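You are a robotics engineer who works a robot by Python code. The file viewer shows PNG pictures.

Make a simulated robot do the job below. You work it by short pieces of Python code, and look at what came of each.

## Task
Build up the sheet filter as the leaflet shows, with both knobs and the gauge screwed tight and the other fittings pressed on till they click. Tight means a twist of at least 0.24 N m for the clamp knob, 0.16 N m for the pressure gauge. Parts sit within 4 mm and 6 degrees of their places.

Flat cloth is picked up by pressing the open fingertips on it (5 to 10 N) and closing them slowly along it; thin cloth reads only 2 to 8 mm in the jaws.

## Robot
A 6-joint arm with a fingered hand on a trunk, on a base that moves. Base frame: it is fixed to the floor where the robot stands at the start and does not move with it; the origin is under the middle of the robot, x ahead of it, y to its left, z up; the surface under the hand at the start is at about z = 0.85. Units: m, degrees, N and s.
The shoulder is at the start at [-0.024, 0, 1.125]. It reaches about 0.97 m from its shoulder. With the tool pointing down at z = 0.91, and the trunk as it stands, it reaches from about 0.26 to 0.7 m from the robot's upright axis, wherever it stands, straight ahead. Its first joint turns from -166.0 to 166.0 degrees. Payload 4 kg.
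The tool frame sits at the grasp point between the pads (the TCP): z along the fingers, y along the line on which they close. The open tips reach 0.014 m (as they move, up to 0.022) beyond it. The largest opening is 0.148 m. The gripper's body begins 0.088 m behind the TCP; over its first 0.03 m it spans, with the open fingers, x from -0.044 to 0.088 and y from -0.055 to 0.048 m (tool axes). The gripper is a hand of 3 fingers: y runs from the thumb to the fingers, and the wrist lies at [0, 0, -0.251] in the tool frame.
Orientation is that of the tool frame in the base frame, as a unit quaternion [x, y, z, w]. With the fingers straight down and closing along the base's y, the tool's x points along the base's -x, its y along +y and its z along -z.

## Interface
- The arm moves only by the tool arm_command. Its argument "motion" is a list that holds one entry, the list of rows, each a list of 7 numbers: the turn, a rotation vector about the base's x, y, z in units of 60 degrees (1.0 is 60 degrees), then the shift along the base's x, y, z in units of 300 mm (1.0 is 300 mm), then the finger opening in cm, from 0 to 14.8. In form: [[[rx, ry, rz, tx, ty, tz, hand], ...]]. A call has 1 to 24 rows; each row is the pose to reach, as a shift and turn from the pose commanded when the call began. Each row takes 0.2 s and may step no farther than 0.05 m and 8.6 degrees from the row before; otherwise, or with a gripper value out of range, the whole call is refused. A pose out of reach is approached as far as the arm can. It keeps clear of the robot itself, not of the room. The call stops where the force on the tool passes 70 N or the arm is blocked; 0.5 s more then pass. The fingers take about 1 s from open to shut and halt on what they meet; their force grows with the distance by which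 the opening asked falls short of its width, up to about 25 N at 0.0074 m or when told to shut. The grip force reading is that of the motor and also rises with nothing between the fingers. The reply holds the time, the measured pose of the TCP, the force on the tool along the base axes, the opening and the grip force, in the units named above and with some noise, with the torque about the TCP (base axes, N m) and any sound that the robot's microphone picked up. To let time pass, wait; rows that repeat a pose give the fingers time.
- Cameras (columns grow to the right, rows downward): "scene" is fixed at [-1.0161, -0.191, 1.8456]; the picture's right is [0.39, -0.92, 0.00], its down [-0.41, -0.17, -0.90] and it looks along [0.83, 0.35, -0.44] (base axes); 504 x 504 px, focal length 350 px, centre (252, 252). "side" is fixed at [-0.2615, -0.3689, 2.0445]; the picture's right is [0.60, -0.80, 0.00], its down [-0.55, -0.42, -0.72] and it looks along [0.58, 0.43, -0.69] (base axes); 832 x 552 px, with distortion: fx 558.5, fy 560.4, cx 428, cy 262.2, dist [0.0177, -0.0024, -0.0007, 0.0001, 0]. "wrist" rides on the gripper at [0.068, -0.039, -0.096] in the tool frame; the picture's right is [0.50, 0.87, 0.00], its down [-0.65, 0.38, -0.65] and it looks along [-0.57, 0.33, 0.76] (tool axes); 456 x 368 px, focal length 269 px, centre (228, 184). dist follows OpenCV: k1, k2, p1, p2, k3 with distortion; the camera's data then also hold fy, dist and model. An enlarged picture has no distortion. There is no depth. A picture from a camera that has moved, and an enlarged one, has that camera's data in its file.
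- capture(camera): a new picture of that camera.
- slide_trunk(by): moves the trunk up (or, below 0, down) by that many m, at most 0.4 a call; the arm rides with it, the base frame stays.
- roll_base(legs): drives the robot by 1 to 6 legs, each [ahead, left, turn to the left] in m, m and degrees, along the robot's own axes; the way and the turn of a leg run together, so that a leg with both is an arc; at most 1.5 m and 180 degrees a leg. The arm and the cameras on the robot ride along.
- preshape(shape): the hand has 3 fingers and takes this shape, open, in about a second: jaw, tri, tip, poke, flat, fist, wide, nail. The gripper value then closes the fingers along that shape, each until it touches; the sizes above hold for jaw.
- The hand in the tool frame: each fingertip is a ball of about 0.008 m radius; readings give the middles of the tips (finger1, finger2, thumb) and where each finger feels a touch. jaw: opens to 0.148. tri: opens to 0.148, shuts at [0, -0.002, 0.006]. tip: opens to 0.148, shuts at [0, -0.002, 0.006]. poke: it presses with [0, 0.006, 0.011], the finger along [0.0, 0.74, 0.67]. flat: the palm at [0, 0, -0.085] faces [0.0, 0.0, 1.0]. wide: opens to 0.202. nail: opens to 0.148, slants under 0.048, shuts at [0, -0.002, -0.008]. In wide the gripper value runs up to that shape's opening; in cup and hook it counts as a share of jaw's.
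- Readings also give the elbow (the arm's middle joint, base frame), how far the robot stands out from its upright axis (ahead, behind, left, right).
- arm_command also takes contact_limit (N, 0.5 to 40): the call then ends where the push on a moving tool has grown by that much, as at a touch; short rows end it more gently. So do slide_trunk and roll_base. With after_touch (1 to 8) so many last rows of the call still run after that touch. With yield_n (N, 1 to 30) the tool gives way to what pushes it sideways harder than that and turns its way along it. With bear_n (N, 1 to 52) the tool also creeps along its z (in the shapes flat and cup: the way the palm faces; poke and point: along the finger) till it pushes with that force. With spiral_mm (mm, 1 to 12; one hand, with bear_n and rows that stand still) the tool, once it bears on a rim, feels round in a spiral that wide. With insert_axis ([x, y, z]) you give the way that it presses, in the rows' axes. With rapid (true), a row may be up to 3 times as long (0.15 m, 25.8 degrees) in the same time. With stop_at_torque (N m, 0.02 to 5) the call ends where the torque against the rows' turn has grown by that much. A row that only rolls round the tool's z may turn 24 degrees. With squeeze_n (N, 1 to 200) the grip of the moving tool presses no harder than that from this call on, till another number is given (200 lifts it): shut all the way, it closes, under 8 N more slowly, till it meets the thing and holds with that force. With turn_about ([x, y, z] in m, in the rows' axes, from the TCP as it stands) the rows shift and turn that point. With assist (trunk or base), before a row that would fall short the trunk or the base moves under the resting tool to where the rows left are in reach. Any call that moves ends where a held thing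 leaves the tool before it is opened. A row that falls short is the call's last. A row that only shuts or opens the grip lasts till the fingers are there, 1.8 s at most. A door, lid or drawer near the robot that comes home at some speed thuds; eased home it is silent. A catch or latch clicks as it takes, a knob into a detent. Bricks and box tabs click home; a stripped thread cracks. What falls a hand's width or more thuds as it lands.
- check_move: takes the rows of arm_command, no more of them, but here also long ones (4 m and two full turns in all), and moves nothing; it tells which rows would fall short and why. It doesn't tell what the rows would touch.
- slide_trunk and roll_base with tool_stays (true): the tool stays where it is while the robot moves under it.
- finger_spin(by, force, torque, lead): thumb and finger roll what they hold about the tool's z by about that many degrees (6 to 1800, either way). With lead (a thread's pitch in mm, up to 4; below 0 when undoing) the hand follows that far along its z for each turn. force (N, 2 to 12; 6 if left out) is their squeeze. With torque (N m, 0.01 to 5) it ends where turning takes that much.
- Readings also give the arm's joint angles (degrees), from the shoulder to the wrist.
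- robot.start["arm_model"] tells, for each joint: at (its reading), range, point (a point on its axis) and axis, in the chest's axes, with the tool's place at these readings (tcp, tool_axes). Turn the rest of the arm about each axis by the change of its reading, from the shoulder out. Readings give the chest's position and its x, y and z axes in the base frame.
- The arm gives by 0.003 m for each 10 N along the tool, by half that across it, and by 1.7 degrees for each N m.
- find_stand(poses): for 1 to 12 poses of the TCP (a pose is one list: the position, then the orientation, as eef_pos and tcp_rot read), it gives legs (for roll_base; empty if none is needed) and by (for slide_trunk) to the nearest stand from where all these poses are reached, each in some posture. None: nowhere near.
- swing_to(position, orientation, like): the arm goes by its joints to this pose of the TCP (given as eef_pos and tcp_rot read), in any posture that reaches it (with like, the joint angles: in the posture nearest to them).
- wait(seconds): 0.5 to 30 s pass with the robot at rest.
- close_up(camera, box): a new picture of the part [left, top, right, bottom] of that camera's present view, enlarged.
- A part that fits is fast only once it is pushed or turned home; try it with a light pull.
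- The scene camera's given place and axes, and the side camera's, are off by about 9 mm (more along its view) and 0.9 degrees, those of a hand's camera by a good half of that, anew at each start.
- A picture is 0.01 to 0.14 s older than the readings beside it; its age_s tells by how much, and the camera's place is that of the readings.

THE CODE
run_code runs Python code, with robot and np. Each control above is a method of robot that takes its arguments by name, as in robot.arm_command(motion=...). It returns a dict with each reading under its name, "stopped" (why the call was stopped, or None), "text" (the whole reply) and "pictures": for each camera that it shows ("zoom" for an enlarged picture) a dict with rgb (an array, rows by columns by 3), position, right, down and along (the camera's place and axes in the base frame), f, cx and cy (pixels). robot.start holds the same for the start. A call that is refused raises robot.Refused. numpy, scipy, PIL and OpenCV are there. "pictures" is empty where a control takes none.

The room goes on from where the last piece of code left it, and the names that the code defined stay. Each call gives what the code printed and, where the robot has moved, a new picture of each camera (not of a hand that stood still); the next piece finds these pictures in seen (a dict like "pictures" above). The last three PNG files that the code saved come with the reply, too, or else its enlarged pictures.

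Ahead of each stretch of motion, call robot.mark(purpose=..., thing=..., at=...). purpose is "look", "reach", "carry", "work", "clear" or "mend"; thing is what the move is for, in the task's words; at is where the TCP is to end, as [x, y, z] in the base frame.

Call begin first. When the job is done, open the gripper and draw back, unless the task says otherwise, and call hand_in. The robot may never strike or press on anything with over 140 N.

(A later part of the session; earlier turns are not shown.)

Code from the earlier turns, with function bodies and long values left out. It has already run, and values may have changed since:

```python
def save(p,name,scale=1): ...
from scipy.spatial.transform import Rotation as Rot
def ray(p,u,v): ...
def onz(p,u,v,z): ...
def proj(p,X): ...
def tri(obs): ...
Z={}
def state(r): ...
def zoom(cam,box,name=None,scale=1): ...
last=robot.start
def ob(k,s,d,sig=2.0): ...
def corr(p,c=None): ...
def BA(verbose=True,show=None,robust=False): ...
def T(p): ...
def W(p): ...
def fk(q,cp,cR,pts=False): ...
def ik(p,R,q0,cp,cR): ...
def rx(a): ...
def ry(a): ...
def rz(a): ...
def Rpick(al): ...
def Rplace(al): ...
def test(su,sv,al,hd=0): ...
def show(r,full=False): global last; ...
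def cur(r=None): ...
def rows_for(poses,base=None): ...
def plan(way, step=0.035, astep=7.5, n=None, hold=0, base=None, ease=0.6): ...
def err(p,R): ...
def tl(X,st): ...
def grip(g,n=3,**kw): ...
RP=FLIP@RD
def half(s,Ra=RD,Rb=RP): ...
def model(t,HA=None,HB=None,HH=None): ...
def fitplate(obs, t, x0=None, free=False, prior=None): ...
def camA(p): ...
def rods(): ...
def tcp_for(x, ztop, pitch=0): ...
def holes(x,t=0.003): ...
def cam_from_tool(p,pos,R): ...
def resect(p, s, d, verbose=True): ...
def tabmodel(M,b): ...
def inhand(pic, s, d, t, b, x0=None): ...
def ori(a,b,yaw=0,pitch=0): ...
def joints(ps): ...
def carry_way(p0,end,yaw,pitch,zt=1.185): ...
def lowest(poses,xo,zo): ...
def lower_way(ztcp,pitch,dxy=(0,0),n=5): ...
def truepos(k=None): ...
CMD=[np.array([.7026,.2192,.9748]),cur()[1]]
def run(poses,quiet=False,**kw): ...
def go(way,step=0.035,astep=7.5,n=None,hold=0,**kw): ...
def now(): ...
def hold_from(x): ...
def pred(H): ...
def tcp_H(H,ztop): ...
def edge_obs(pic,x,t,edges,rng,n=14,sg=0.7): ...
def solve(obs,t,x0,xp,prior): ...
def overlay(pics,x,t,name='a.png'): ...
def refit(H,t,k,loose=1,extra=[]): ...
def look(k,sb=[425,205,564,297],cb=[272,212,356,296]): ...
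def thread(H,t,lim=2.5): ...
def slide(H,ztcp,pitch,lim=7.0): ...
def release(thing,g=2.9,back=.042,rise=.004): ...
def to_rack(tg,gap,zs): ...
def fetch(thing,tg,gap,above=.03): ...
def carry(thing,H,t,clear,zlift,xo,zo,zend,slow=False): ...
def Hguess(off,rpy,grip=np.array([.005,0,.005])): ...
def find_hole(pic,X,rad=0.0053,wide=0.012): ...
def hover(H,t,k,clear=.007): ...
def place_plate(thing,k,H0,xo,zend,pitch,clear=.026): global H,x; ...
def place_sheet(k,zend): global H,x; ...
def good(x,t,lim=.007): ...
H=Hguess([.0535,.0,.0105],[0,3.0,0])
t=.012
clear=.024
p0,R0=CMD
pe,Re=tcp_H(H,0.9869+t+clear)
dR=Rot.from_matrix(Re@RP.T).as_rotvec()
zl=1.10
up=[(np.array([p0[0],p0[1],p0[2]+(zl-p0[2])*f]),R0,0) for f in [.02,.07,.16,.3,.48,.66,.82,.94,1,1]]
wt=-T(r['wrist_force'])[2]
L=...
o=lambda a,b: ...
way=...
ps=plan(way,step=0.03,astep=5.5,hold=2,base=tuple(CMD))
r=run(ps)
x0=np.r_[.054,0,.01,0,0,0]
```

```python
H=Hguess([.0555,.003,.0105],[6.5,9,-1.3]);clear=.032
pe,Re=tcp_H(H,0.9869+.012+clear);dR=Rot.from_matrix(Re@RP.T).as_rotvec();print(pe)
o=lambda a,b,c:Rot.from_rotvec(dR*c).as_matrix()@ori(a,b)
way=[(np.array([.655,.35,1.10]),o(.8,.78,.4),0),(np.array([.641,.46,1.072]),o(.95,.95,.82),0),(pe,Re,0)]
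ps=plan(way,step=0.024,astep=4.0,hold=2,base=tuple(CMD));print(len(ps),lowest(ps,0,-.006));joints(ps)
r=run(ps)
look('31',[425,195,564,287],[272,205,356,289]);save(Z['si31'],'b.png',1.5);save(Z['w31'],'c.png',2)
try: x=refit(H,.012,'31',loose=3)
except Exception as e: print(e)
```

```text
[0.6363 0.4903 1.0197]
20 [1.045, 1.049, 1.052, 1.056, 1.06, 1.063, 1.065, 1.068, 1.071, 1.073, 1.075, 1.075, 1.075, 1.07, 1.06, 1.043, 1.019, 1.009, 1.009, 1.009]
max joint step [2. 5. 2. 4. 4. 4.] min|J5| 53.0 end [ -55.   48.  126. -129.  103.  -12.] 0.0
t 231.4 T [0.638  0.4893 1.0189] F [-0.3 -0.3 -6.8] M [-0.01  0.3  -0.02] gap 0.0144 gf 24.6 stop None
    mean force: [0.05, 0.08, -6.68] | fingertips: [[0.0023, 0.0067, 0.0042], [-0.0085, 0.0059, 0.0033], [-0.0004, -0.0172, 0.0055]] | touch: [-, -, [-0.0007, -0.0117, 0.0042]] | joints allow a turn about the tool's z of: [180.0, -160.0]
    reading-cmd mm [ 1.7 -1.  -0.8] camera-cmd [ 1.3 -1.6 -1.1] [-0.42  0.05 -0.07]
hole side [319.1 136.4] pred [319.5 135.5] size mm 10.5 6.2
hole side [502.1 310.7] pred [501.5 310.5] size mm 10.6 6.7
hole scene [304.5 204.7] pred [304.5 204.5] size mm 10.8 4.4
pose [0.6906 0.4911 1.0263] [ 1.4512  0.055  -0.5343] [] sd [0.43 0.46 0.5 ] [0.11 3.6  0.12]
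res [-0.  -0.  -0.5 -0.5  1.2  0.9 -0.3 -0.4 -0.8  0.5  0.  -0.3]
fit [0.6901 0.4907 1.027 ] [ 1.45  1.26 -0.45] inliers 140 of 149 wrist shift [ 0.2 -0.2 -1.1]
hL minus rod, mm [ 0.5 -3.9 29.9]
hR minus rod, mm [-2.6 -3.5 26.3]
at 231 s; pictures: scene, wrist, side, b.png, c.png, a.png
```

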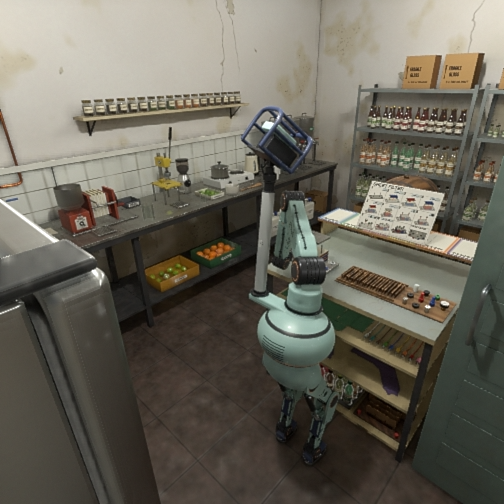

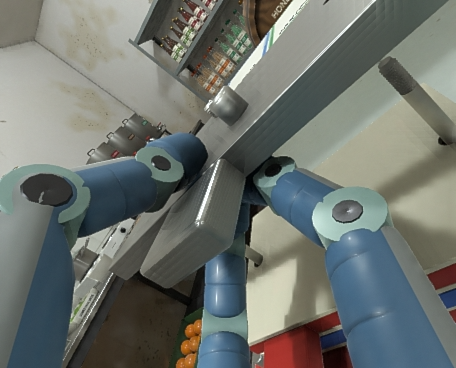

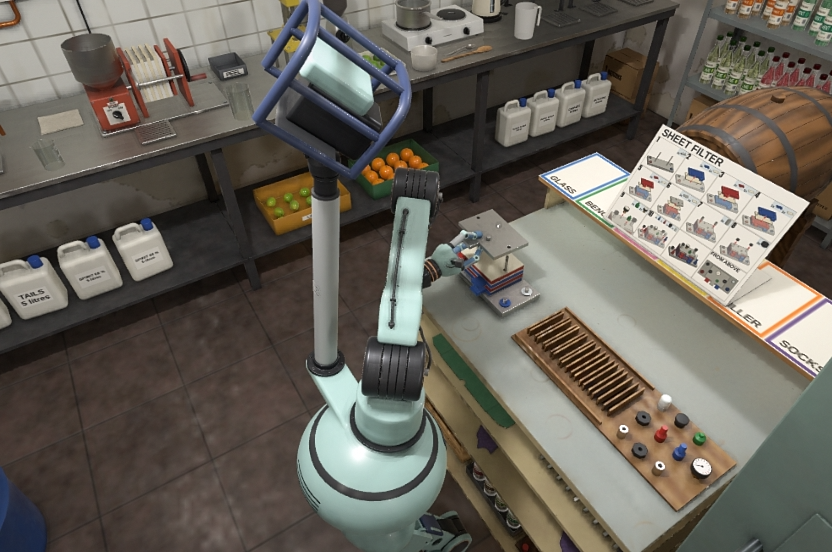

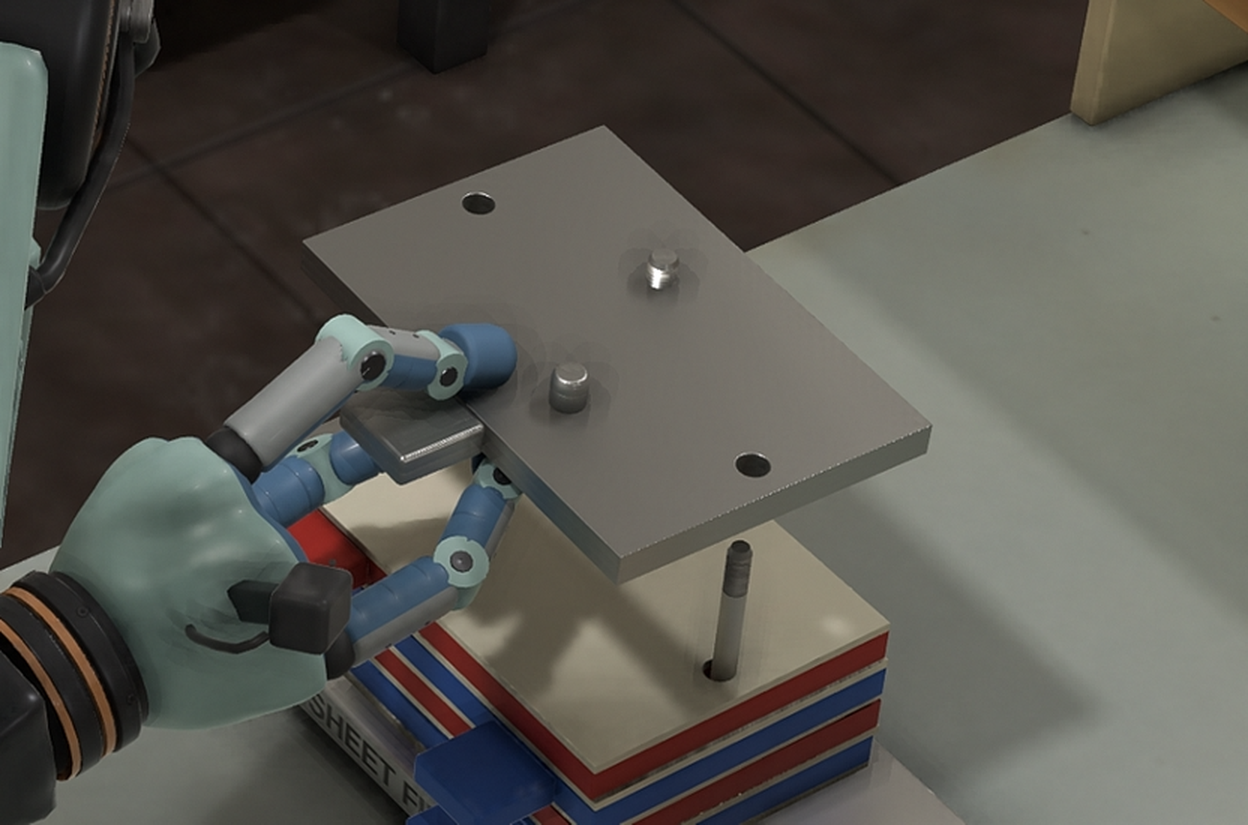

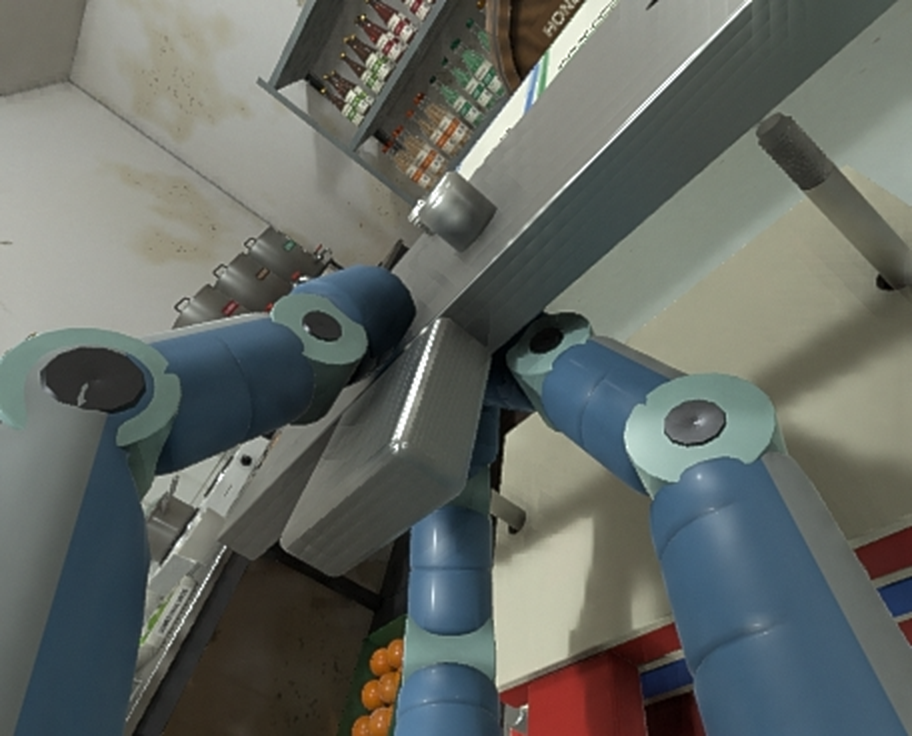

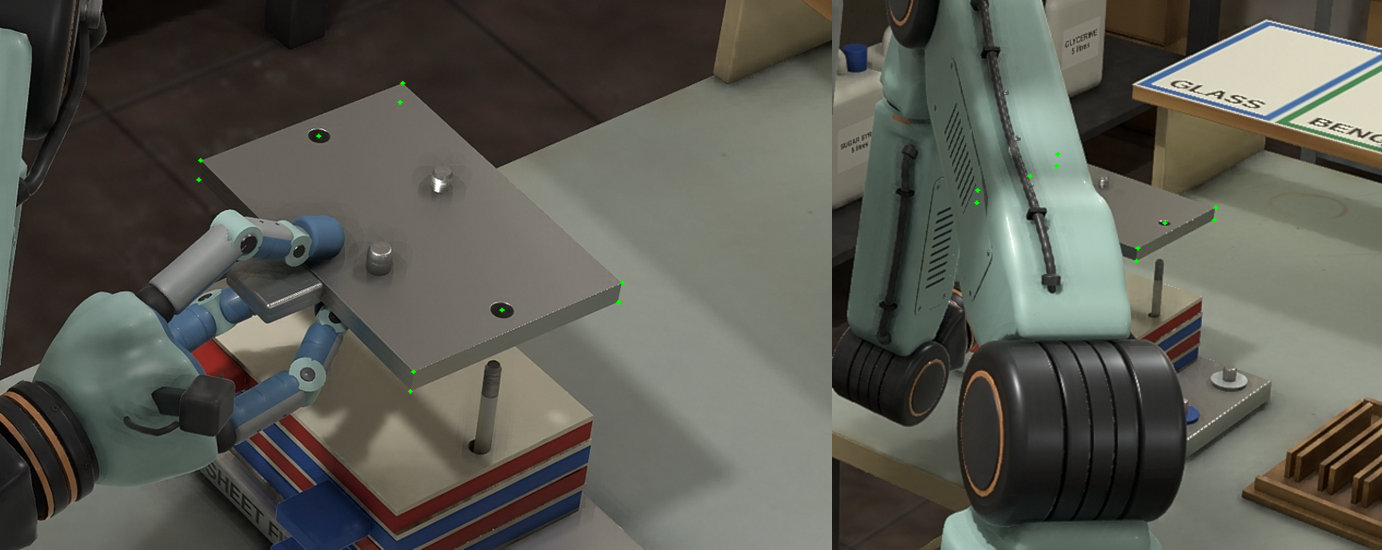

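```python
H=hold_from(x)
H,x=hover(H,.012,'32',clear=.006)
if good(x,.012,.004):
    e=now()[0]-CMD[0];e[2]=0;print('tracking',e)
    pa,Ra=tcp_H(H,0.9869+.012+.003);pb,_=tcp_H(H,0.9835)
    r=go([(pa-.4*e,Ra,0),(pb-.4*e,Ra,0)],step=0.004,astep=1.0,contact_limit=3.5,quiet=True)
p=zoom('side',[425,205,564,297],'b.png',1.3)
```

```text
t 232.6 T [0.64   0.4912 0.9962] F [-0.  -0.2 -6.5] M [ 0.01  0.24 -0.02] gap 0.0144 gf 24.7 stop None
    reading-cmd mm [ 1.1 -0.5  0.7] camera-cmd [ 0.5 -1.3 -0.3] [-0.32  0.    0.05]
hole side [315.5 113.3] pred [315.5 112.5] size mm 10.5 6.2
hole side [502.  279.4] pred [501.5 278.5] size mm 10.6 6.7
hole scene [304.1 180.7] pred [304.5 180.5] size mm 10.0 4.9
pose [0.6926 0.4925 1.0043] [-0.0164  0.0078  0.6114] [] sd [0.4  0.43 0.47] [0.11 1.2  0.11]
res [-0.  -0.  -0.2 -0.2  0.4  0.2  0.4 -0.7 -0.5  0.3  0.  -0.1]
fit [0.6926 0.4926 1.0045] [0.06 0.38 0.7 ] inliers 140 of 151 wrist shift [-0.3 -0.3 -0.6]
hL minus rod, mm [ 1.7 -2.3  5.6]
hR minus rod, mm [ 1.5 -1.9  5.5]
tracking [ 0.0008 -0.0009  0.    ]
t 234.6 T [0.6381 0.4909 0.978 ] F [-4.9 -4.2 -6.7] M [-0.04  0.27  0.01] gap 0.0138 gf 25.4 stop stopped in row 7: the force on the tool changed by as much as was asked; the commanded pose now lies on the row's line, as far along as the tool got
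    reading-cmd mm [ 0.3 -2.3  0. ] camera-cmd [-0.8 -2.3  0.5] [-0.63 -0.24 -0.08]
at 235 s; pictures: scene, wrist, side, a.png, b.png
```

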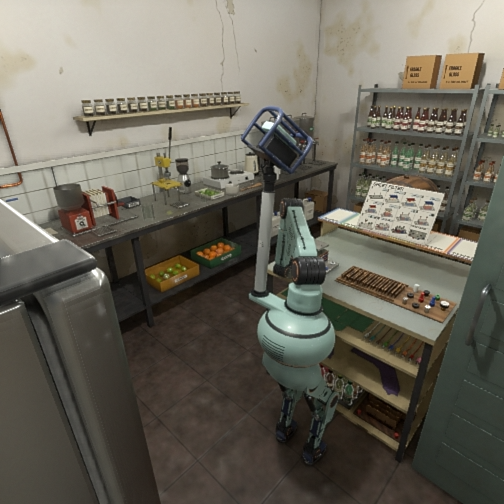

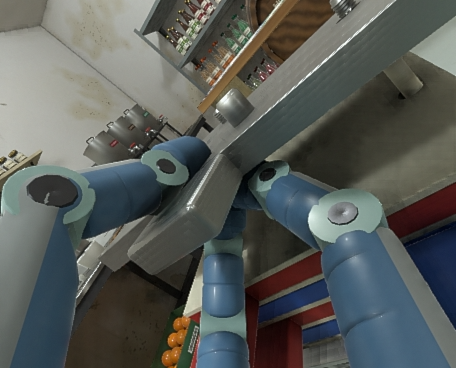

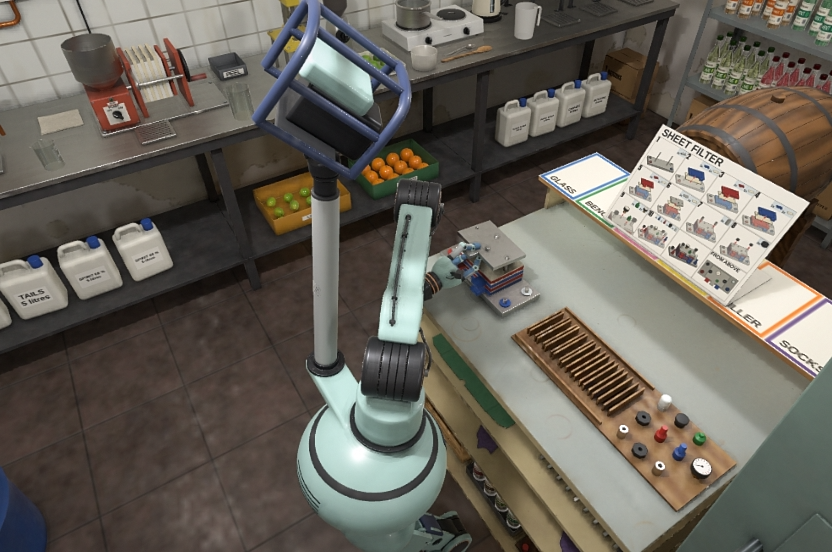

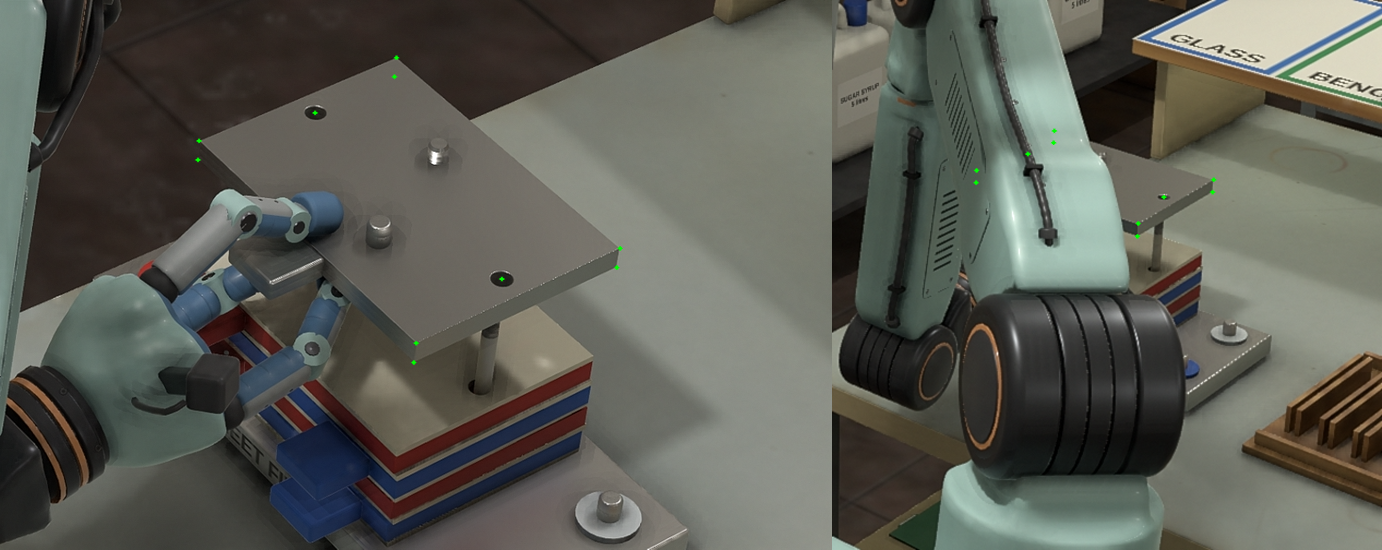

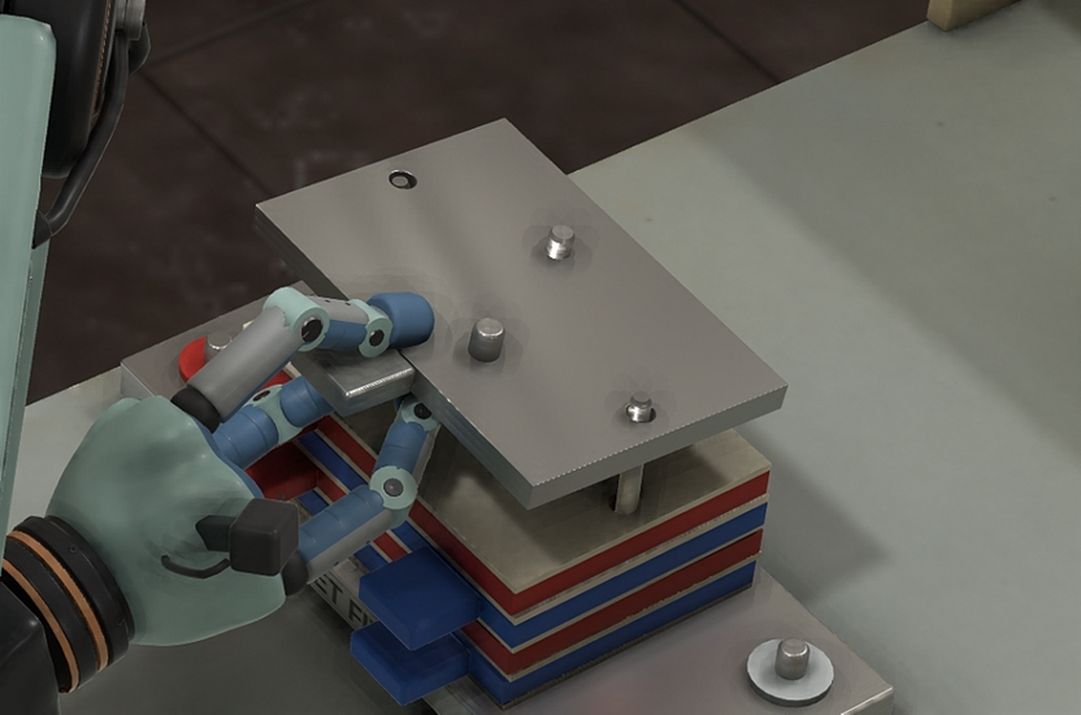

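```python
print(last['text'])
look('33');save(Z['w33'],'c.png',2.2)
xp=pred(H);o=[(Z['si33'],1.3,'FL',255,205,1.5),(Z['si33'],1.3,'BL',504,118,1.5),(Z['si33'],1.3,'BR',788,385,1.5),(Z['si33'],1.3,'FR',532,486,1.5)]
x=fitplate(o,.012,x0=xp,prior=np.r_[.002,.002,.002,np.radians([4,4,2])])
for rng in(3,2):
    e=edge_obs(Z['si33'],x,.012,['BL-BR','FL-BL','FR-BR','FRb-BRb'],rng)+edge_obs(Z['sc33'],x,.012,['BL-BR','FR-BR','FRb-BRb'],rng)+edge_obs(Z['w33'],x,.012,['BL-BR','FL-BL','FLb-FRb'],rng+1.5,sg=1.0)
    x,res,sh=solve(o+e,.012,x,xp,np.r_[.002,.002,.002,np.radians([4,4,2])])
print(x[:3],np.degrees(x[3:]),(np.abs(res)<2).sum(),len(res));holes(x,.012)
p,R=now();print(p,np.degrees(Rot.from_matrix(R@RP.T).as_rotvec()))
```

```text
t: 234.6
eef_pos: [0.7716, 0.2296, 0.978]
tcp_rot: [0.423, -0.479, 0.654, -0.405]
wrist_force: [-6.1, -2.2, -6.7]
torque: [0.06, 0.27, 0.01]
finger_gap: 0.0138
gripper_force: 25.4
shape: jaw
fingertips: [[-0.001, 0.0045, 0.0012], [-0.0069, 0.0044, 0.0028], [-0.0006, -0.014, 0.0031]]
touch: [-, -, [0.0001, -0.0134, 0.0039]]
joint angles: [-52.9, 55.6, 0.0, 122.6, -131.4, 106.8, -11.5]
elbow: [0.5348, 0.2578, 1.2769]
joints allow a turn about the tool's z of: [180.0, -160.0]
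trunk travel left (down, up): [-0.275, 0.042]
robot x, y, heading: [0.2621, 0.0802, -20.5]
stands out: [0.441, 0.278, 0.365, 0.26]
chest position: [0.2089, 0.0999, 1.1298]
chest axes: [[0.9285, -0.3469, -0.1321], [0.35, 0.9367, 0.0002], [0.1237, -0.0464, 0.9912]]
stops so far: 1
stopped in row 7: the force on the tool changed by as much as was asked; the commanded pose now lies on the row's line, as far along as the tool got
pose [0.6898 0.4926 0.9856] [3.0758 5.7224 0.902 ] [] sd [0.97 1.11 1.27] [0.28 0.36 0.21]
res [-1.2 -0.4  0.5  0.2  0.8 -0.1 -0.   0.1 -0.3 -0.1 -1.   0.9  1.5  0.1]
[0.6914 0.4942 0.9837] [3.2467 5.4516 0.9654] 119 124
hL minus rod, mm [ -0.8  -0.2 -11.1]
hR minus rod, mm [ -0.6   0.5 -19.3]
[0.6375 0.4908 0.9783] [ -9.2584 -10.8891   3.3017]
at 235 s; pictures: c.png
```

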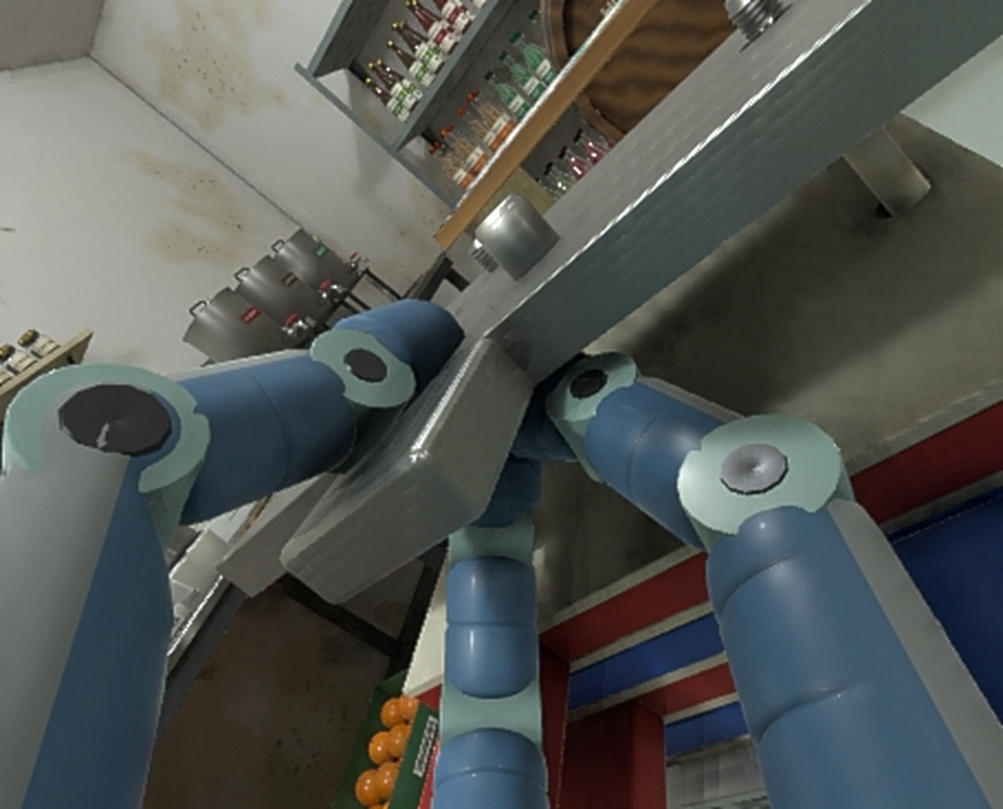

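```python
H=hold_from(x);p,R=CMD;c=p+R@H[0]+[-.0008,-.0014,0];Rn=ry(2.5)@R
c2=np.array([c[0],c[1],.9635+(Rn@H[0])[2]])
r=go([(c+[0,0,-.002]-R@H[0],R,0),(c2-Rn@H[0],Rn,0)],step=0.004,astep=1,hold=1,contact_limit=9.0)
p=zoom('side',[425,205,564,297],'b.png',1.3);p=zoom('wrist',[0,0,456,368],'c.png',2)
```

```text
t 235.9 T [0.6358 0.4887 0.9749] F [-3.  -3.1 -7.4] M [-0.12  0.31  0.07] gap 0.0137 gf 24.8 stop stopped in row 3: the force on the tool changed by as much as was asked; the commanded pose now lies on the row's line, as far along as the tool got
    fingertips: [[-0.0044, 0.0055, 0.0011], [-0.0094, 0.0035, 0.0032], [0.0001, -0.0128, 0.0043]] | touch: [-, -, [-0.0002, -0.0116, 0.0039]] | joints allow a turn about the tool's z of: [180.0, -160.0]
    reading-cmd mm [-1.1 -3.1  0.3] camera-cmd [-1.1 -3.5  1.2] [-0.59  0.02 -0.17]
at 236 s; pictures: scene, wrist, side, b.png, c.png
```

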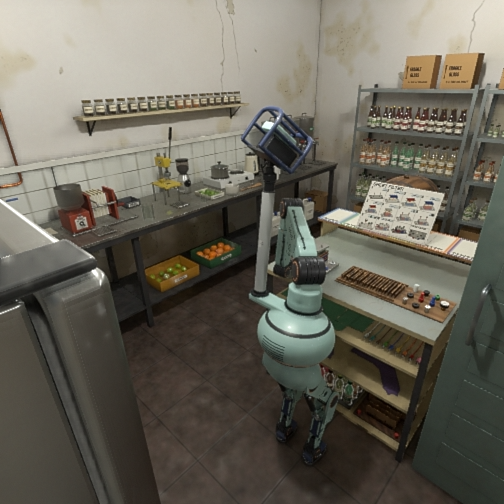

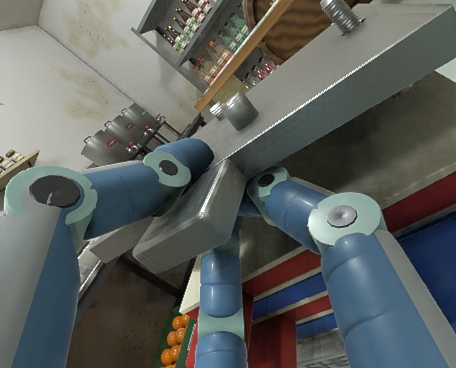

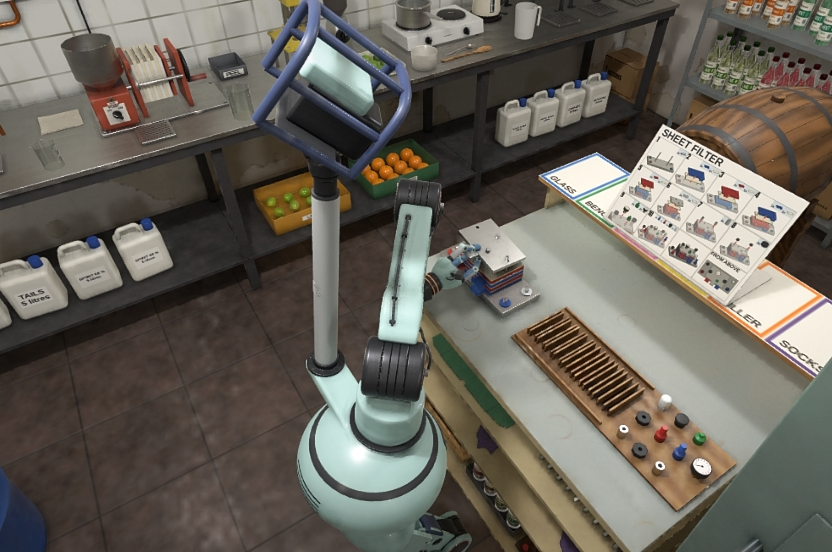

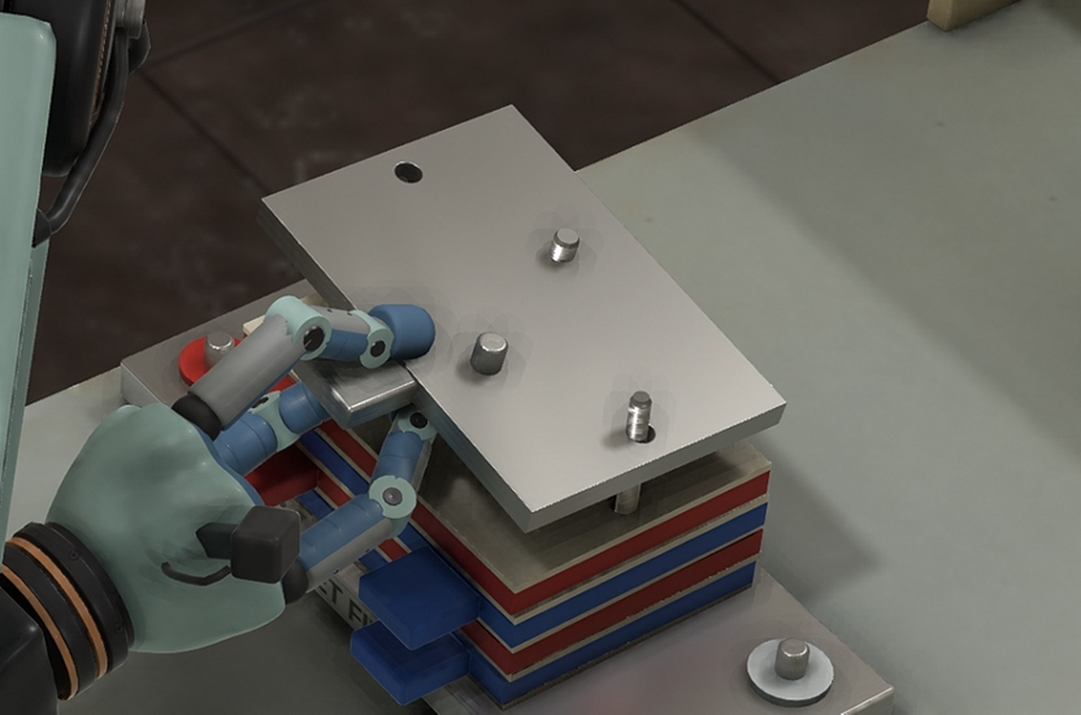

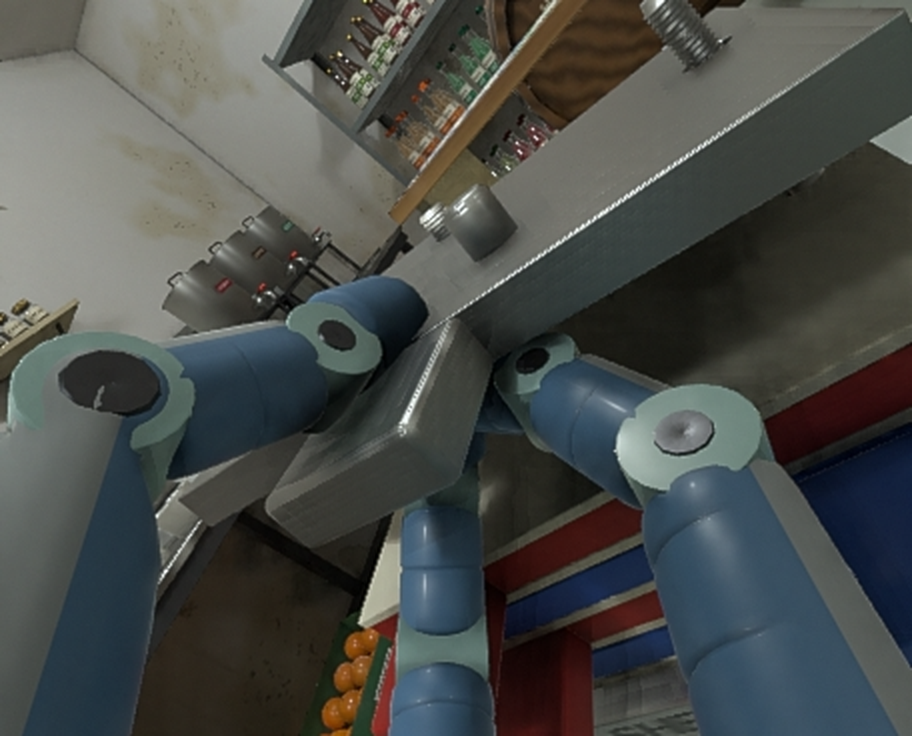

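```python
def refit2(k,pts,s,t=.012,xp=None):
    o=[(Z['si'+k],s,n,u,v,1.5) for n,(u,v) in pts.items()];pr=np.r_[.003,.003,.004,np.radians([6,6,2])];xp=pred(H) if xp is None else xp
    x=fitplate(o,t,x0=xp,prior=pr)
    for rng in(4,2):
        e=edge_obs(Z['si'+k],x,t,['BL-BR','FL-BL','FR-BR','FRb-BRb'],rng)+edge_obs(Z['sc'+k],x,t,['BL-BR','FR-BR','FRb-BRb'],rng)
        x,res,sh=solve(o+e,t,x,xp,pr)
    print(x[:3],np.degrees(x[3:]),(np.abs(res)<2).sum(),len(res));holes(x,t);return x
look('34')
x=refit2('34',dict(FL=(261,198),BL=(512,104),BR=(786,402),FR=(529,512),hL=(408,172)),1.3)
p,R=now();print(p,np.degrees(Rot.from_matrix(R@RP.T).as_rotvec()))
save(Z['sc34'],'b.png',2)
```

```text
pose [0.6922 0.4935 0.9811] [8.7787 3.9045 0.6461] [] sd [1.45 1.68 1.93] [0.31 0.39 0.22]
res [-1.1 -0.3  0.4 -0.1  0.6  0.4  0.1 -0.1 -0.1  0.2  0.8  0.6  0.2  0.9 -0.4 -0.1]
[0.6914 0.4927 0.9815] [8.7813 3.54   0.7116] 103 103
hL minus rod, mm [ 0.2 -1.2 -6.2]
hR minus rod, mm [ -0.6   0.9 -28.2]
[0.6358 0.4885 0.9753] [ -9.2022 -10.2343   3.255 ]
at 236 s; pictures: b.png
```

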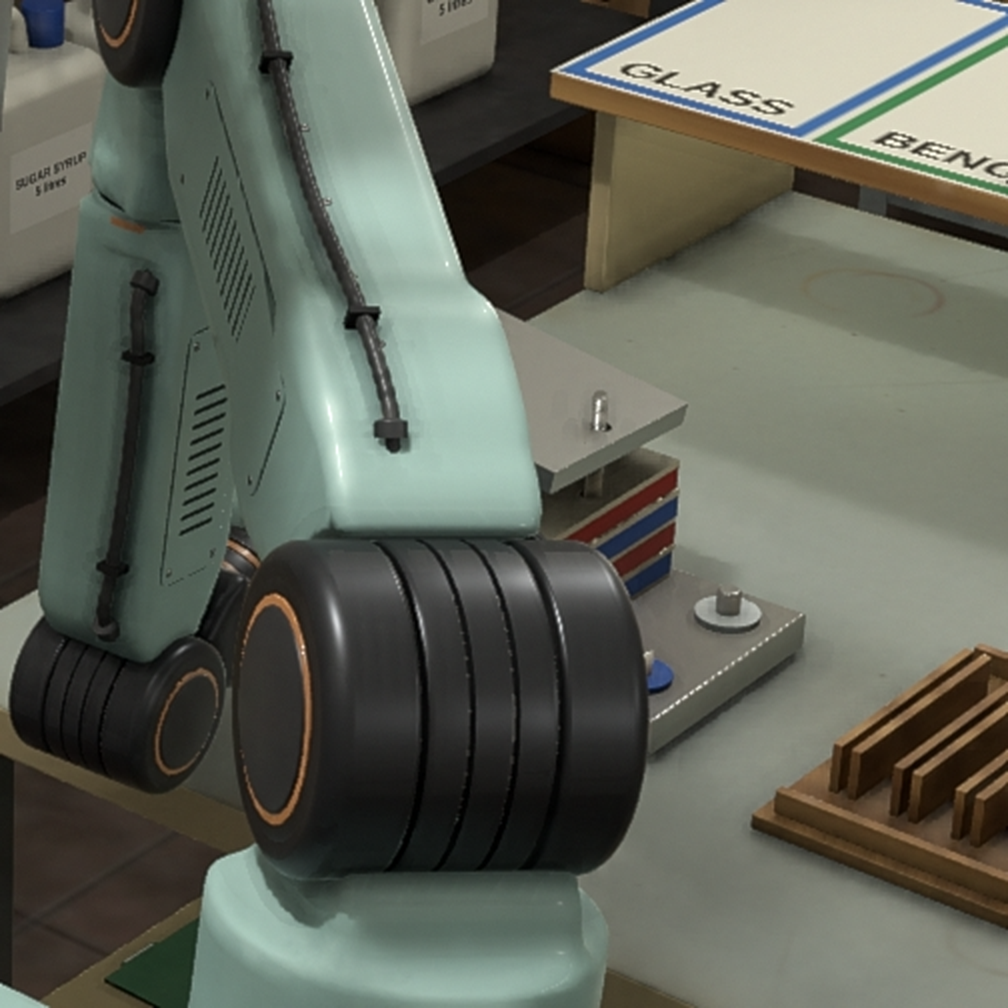

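```python
p,R=now();CMD[0]=np.array([CMD[0][0]-.0005,CMD[0][1]-.002,CMD[0][2]])
r=grip(2.7,n=3)
look('35');save(Z['si35'],'b.png',1.3);save(Z['w35'],'c.png',2)
```

```text
t 238.1 T [0.6355 0.4864 0.9767] F [-0.8 -6.4  2.1] M [0.26 0.41 0.03] gap 0.0275 gf 0.0 stop None
    mean force: [-1.88, -3.36, 0.95] | fingertips: [[0.0189, 0.0189, 0.0062], [-0.0174, 0.0085, 0.006], [0.0001, -0.0205, 0.0064]] | touch: [[0.0199, 0.0158, 0.0159], [-0.0484, 0.0311, -0.0416], -] | joints allow a turn about the tool's z of: [180.0, -160.0]
at 238 s; pictures: scene, wrist, side, b.png, c.png
```

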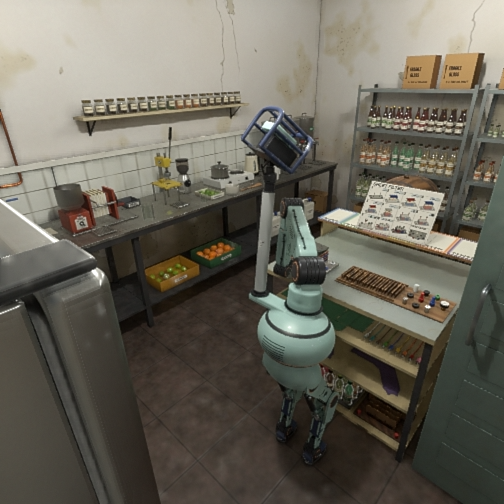

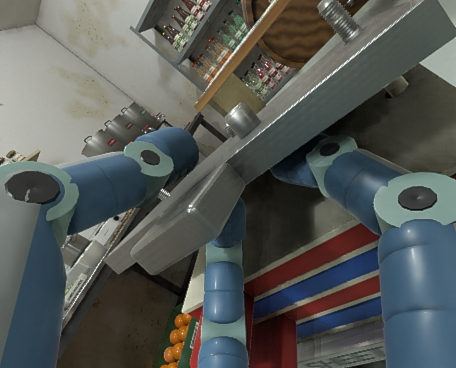

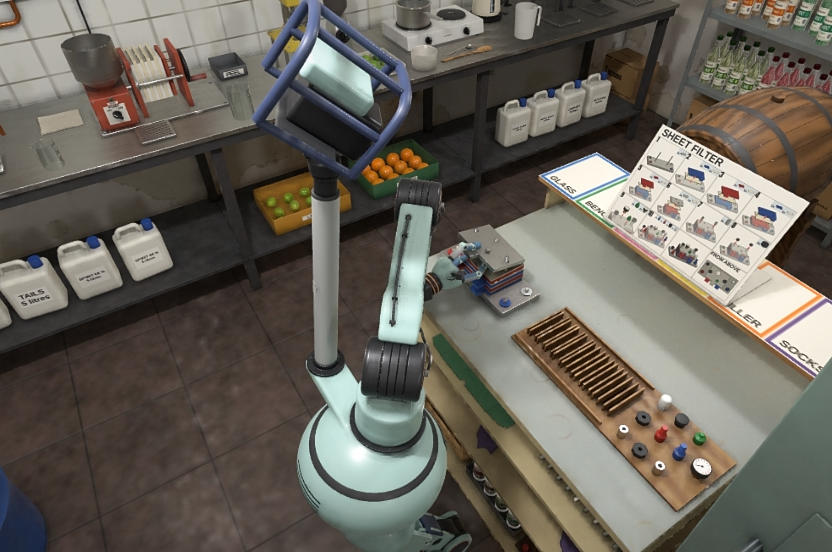

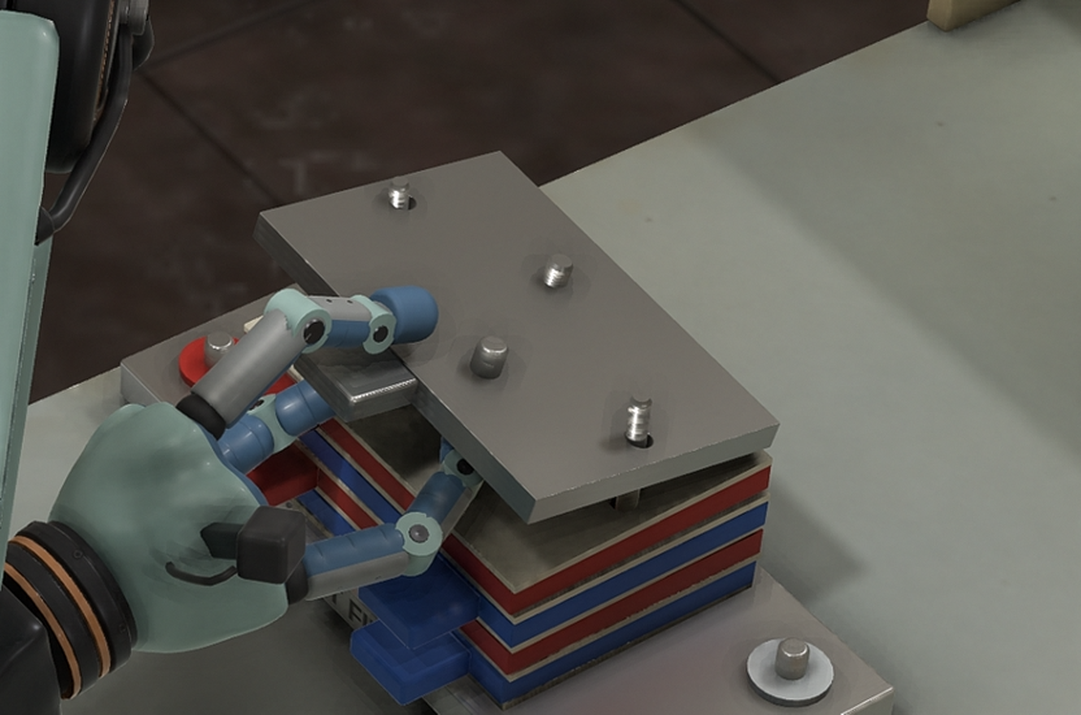

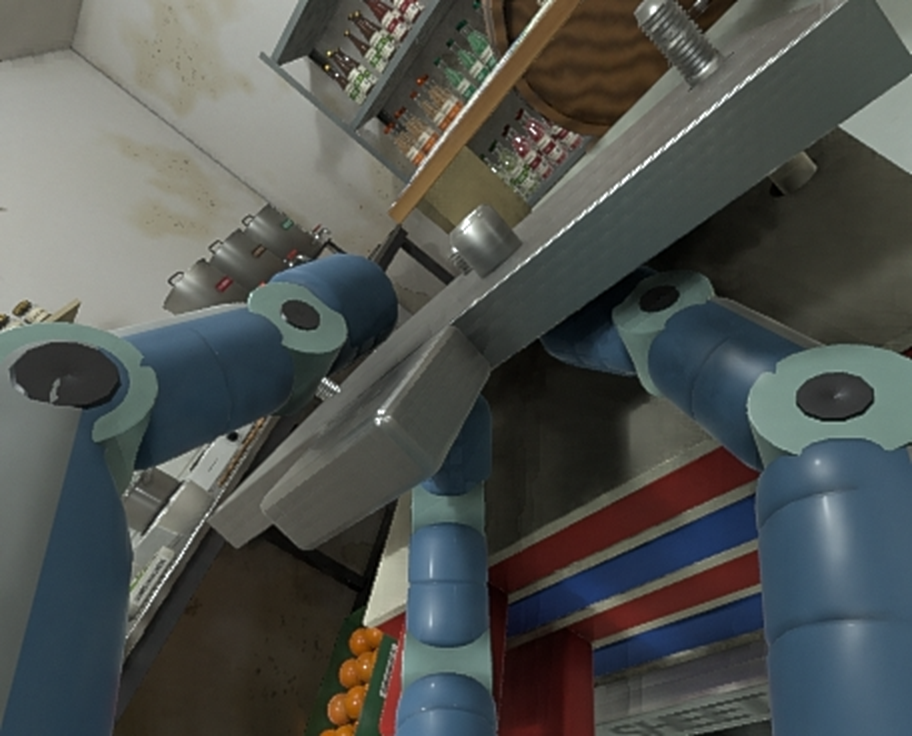

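```python
robot.mark(purpose='carry',thing='head plate',at=W([.603,.493,.935]).tolist())
CMD[0]=np.array([.636,.4885,.9755])
R1=ry(4)@rz(1)@RP
way=[([.633,.487,.971],half(.6,CMD[1],R1),2.7),([.629,.489,.963],R1,2.7),([.617,.491,.956],R1,2.7),([.606,.492,.949],R1,2.7)]
r=go(way,step=0.005,astep=2.5,contact_limit=10.0)
look('36');save(Z['si36'],'b.png',1.3);save(Z['w36'],'c.png',2)
```

```text
t 241.0 T [0.6153 0.494  0.9588] F [-11.3  -1.3   6.8] M [0.4  0.69 0.5 ] gap 0.0271 gf 0.0 stop stopped in row 12: the force on the tool changed by as much as was asked; the commanded pose now lies on the row's line, as far along as the tool got
    fingertips: [[0.0174, 0.0114, 0.0053], [-0.0182, 0.0103, 0.006], [0.0001, -0.0205, 0.0064]] | joints allow a turn about the tool's z of: [170.0, -160.0]
    reading-cmd mm [-1.4  3.   3. ] camera-cmd [-1.6  1.6  1.8] [0.01 0.9  0.75]
at 243 s; pictures: scene, wrist, side, b.png, c.png
```

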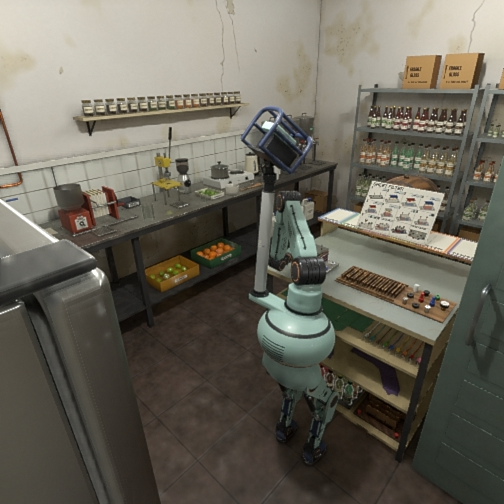

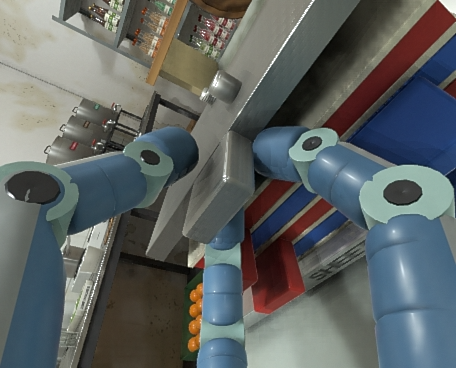

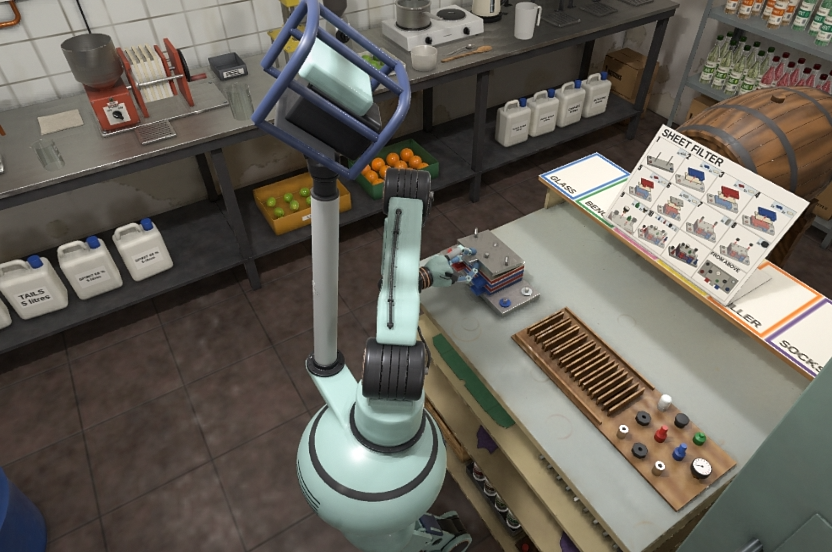

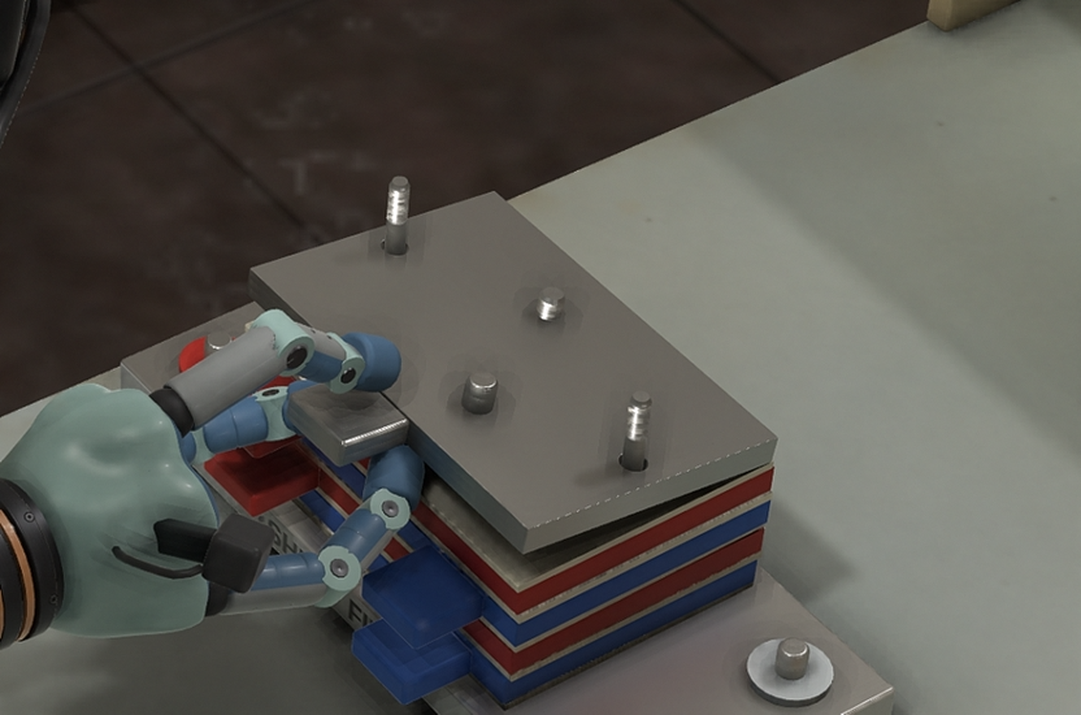

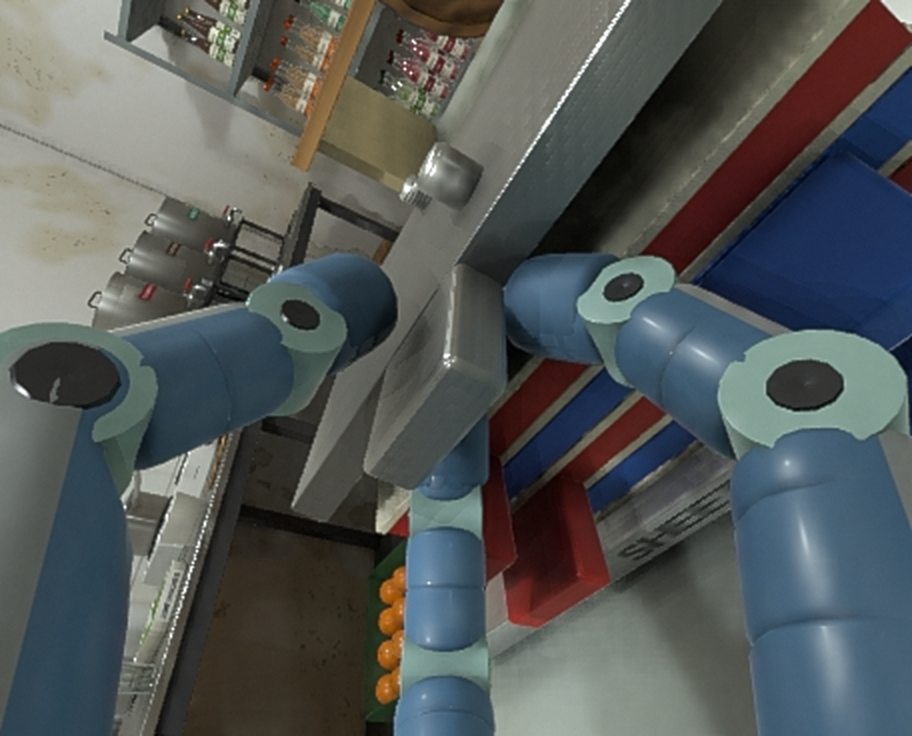

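```python
r=robot.wait(seconds=0.6);show(r,True)
p=zoom('side',[370,215,540,330],'b.png',1.4)
p=zoom('scene',[255,215,339,299],'c.png',1.6)
```

```text
t 246.8 T [0.6155 0.4944 0.9587] F [-6.8  0.2  5.2] M [0.29 0.41 0.25] gap 0.0271 gf 0.2 stop None
t: 246.8
eef_pos: [0.7518, 0.241, 0.9587]
tcp_rot: [-0.424, 0.601, -0.55, 0.395]
wrist_force: [-6.3, 2.6, 5.2]
mean force: [-5.7, 1.7, 3.89]
torque: [0.42, 0.28, 0.25]
finger_gap: 0.0271
gripper_force: 0.2
shape: jaw
fingertips: [[0.0181, 0.0111, 0.0056], [-0.0182, 0.0103, 0.006], [0.0001, -0.0205, 0.0064]]
touch: [-, [-0.0363, 0.0259, -0.0166], -]
joint angles: [-57.8, 48.6, 0.0, 126.6, -123.5, 90.2, -3.9]
elbow: [0.5044, 0.2666, 1.3197]
trunk travel left (down, up): [-0.275, 0.042]
robot x, y, heading: [0.2622, 0.0802, -20.5]
stands out: [0.424, 0.278, 0.38, 0.26]
chest position: [0.2077, 0.0992, 1.1288]
chest axes: [[0.9286, -0.3469, -0.1315], [0.35, 0.9367, 0.0001], [0.1231, -0.0461, 0.9913]]
stops so far: 1
at 249 s; pictures: scene, wrist, side, b.png, c.png
```

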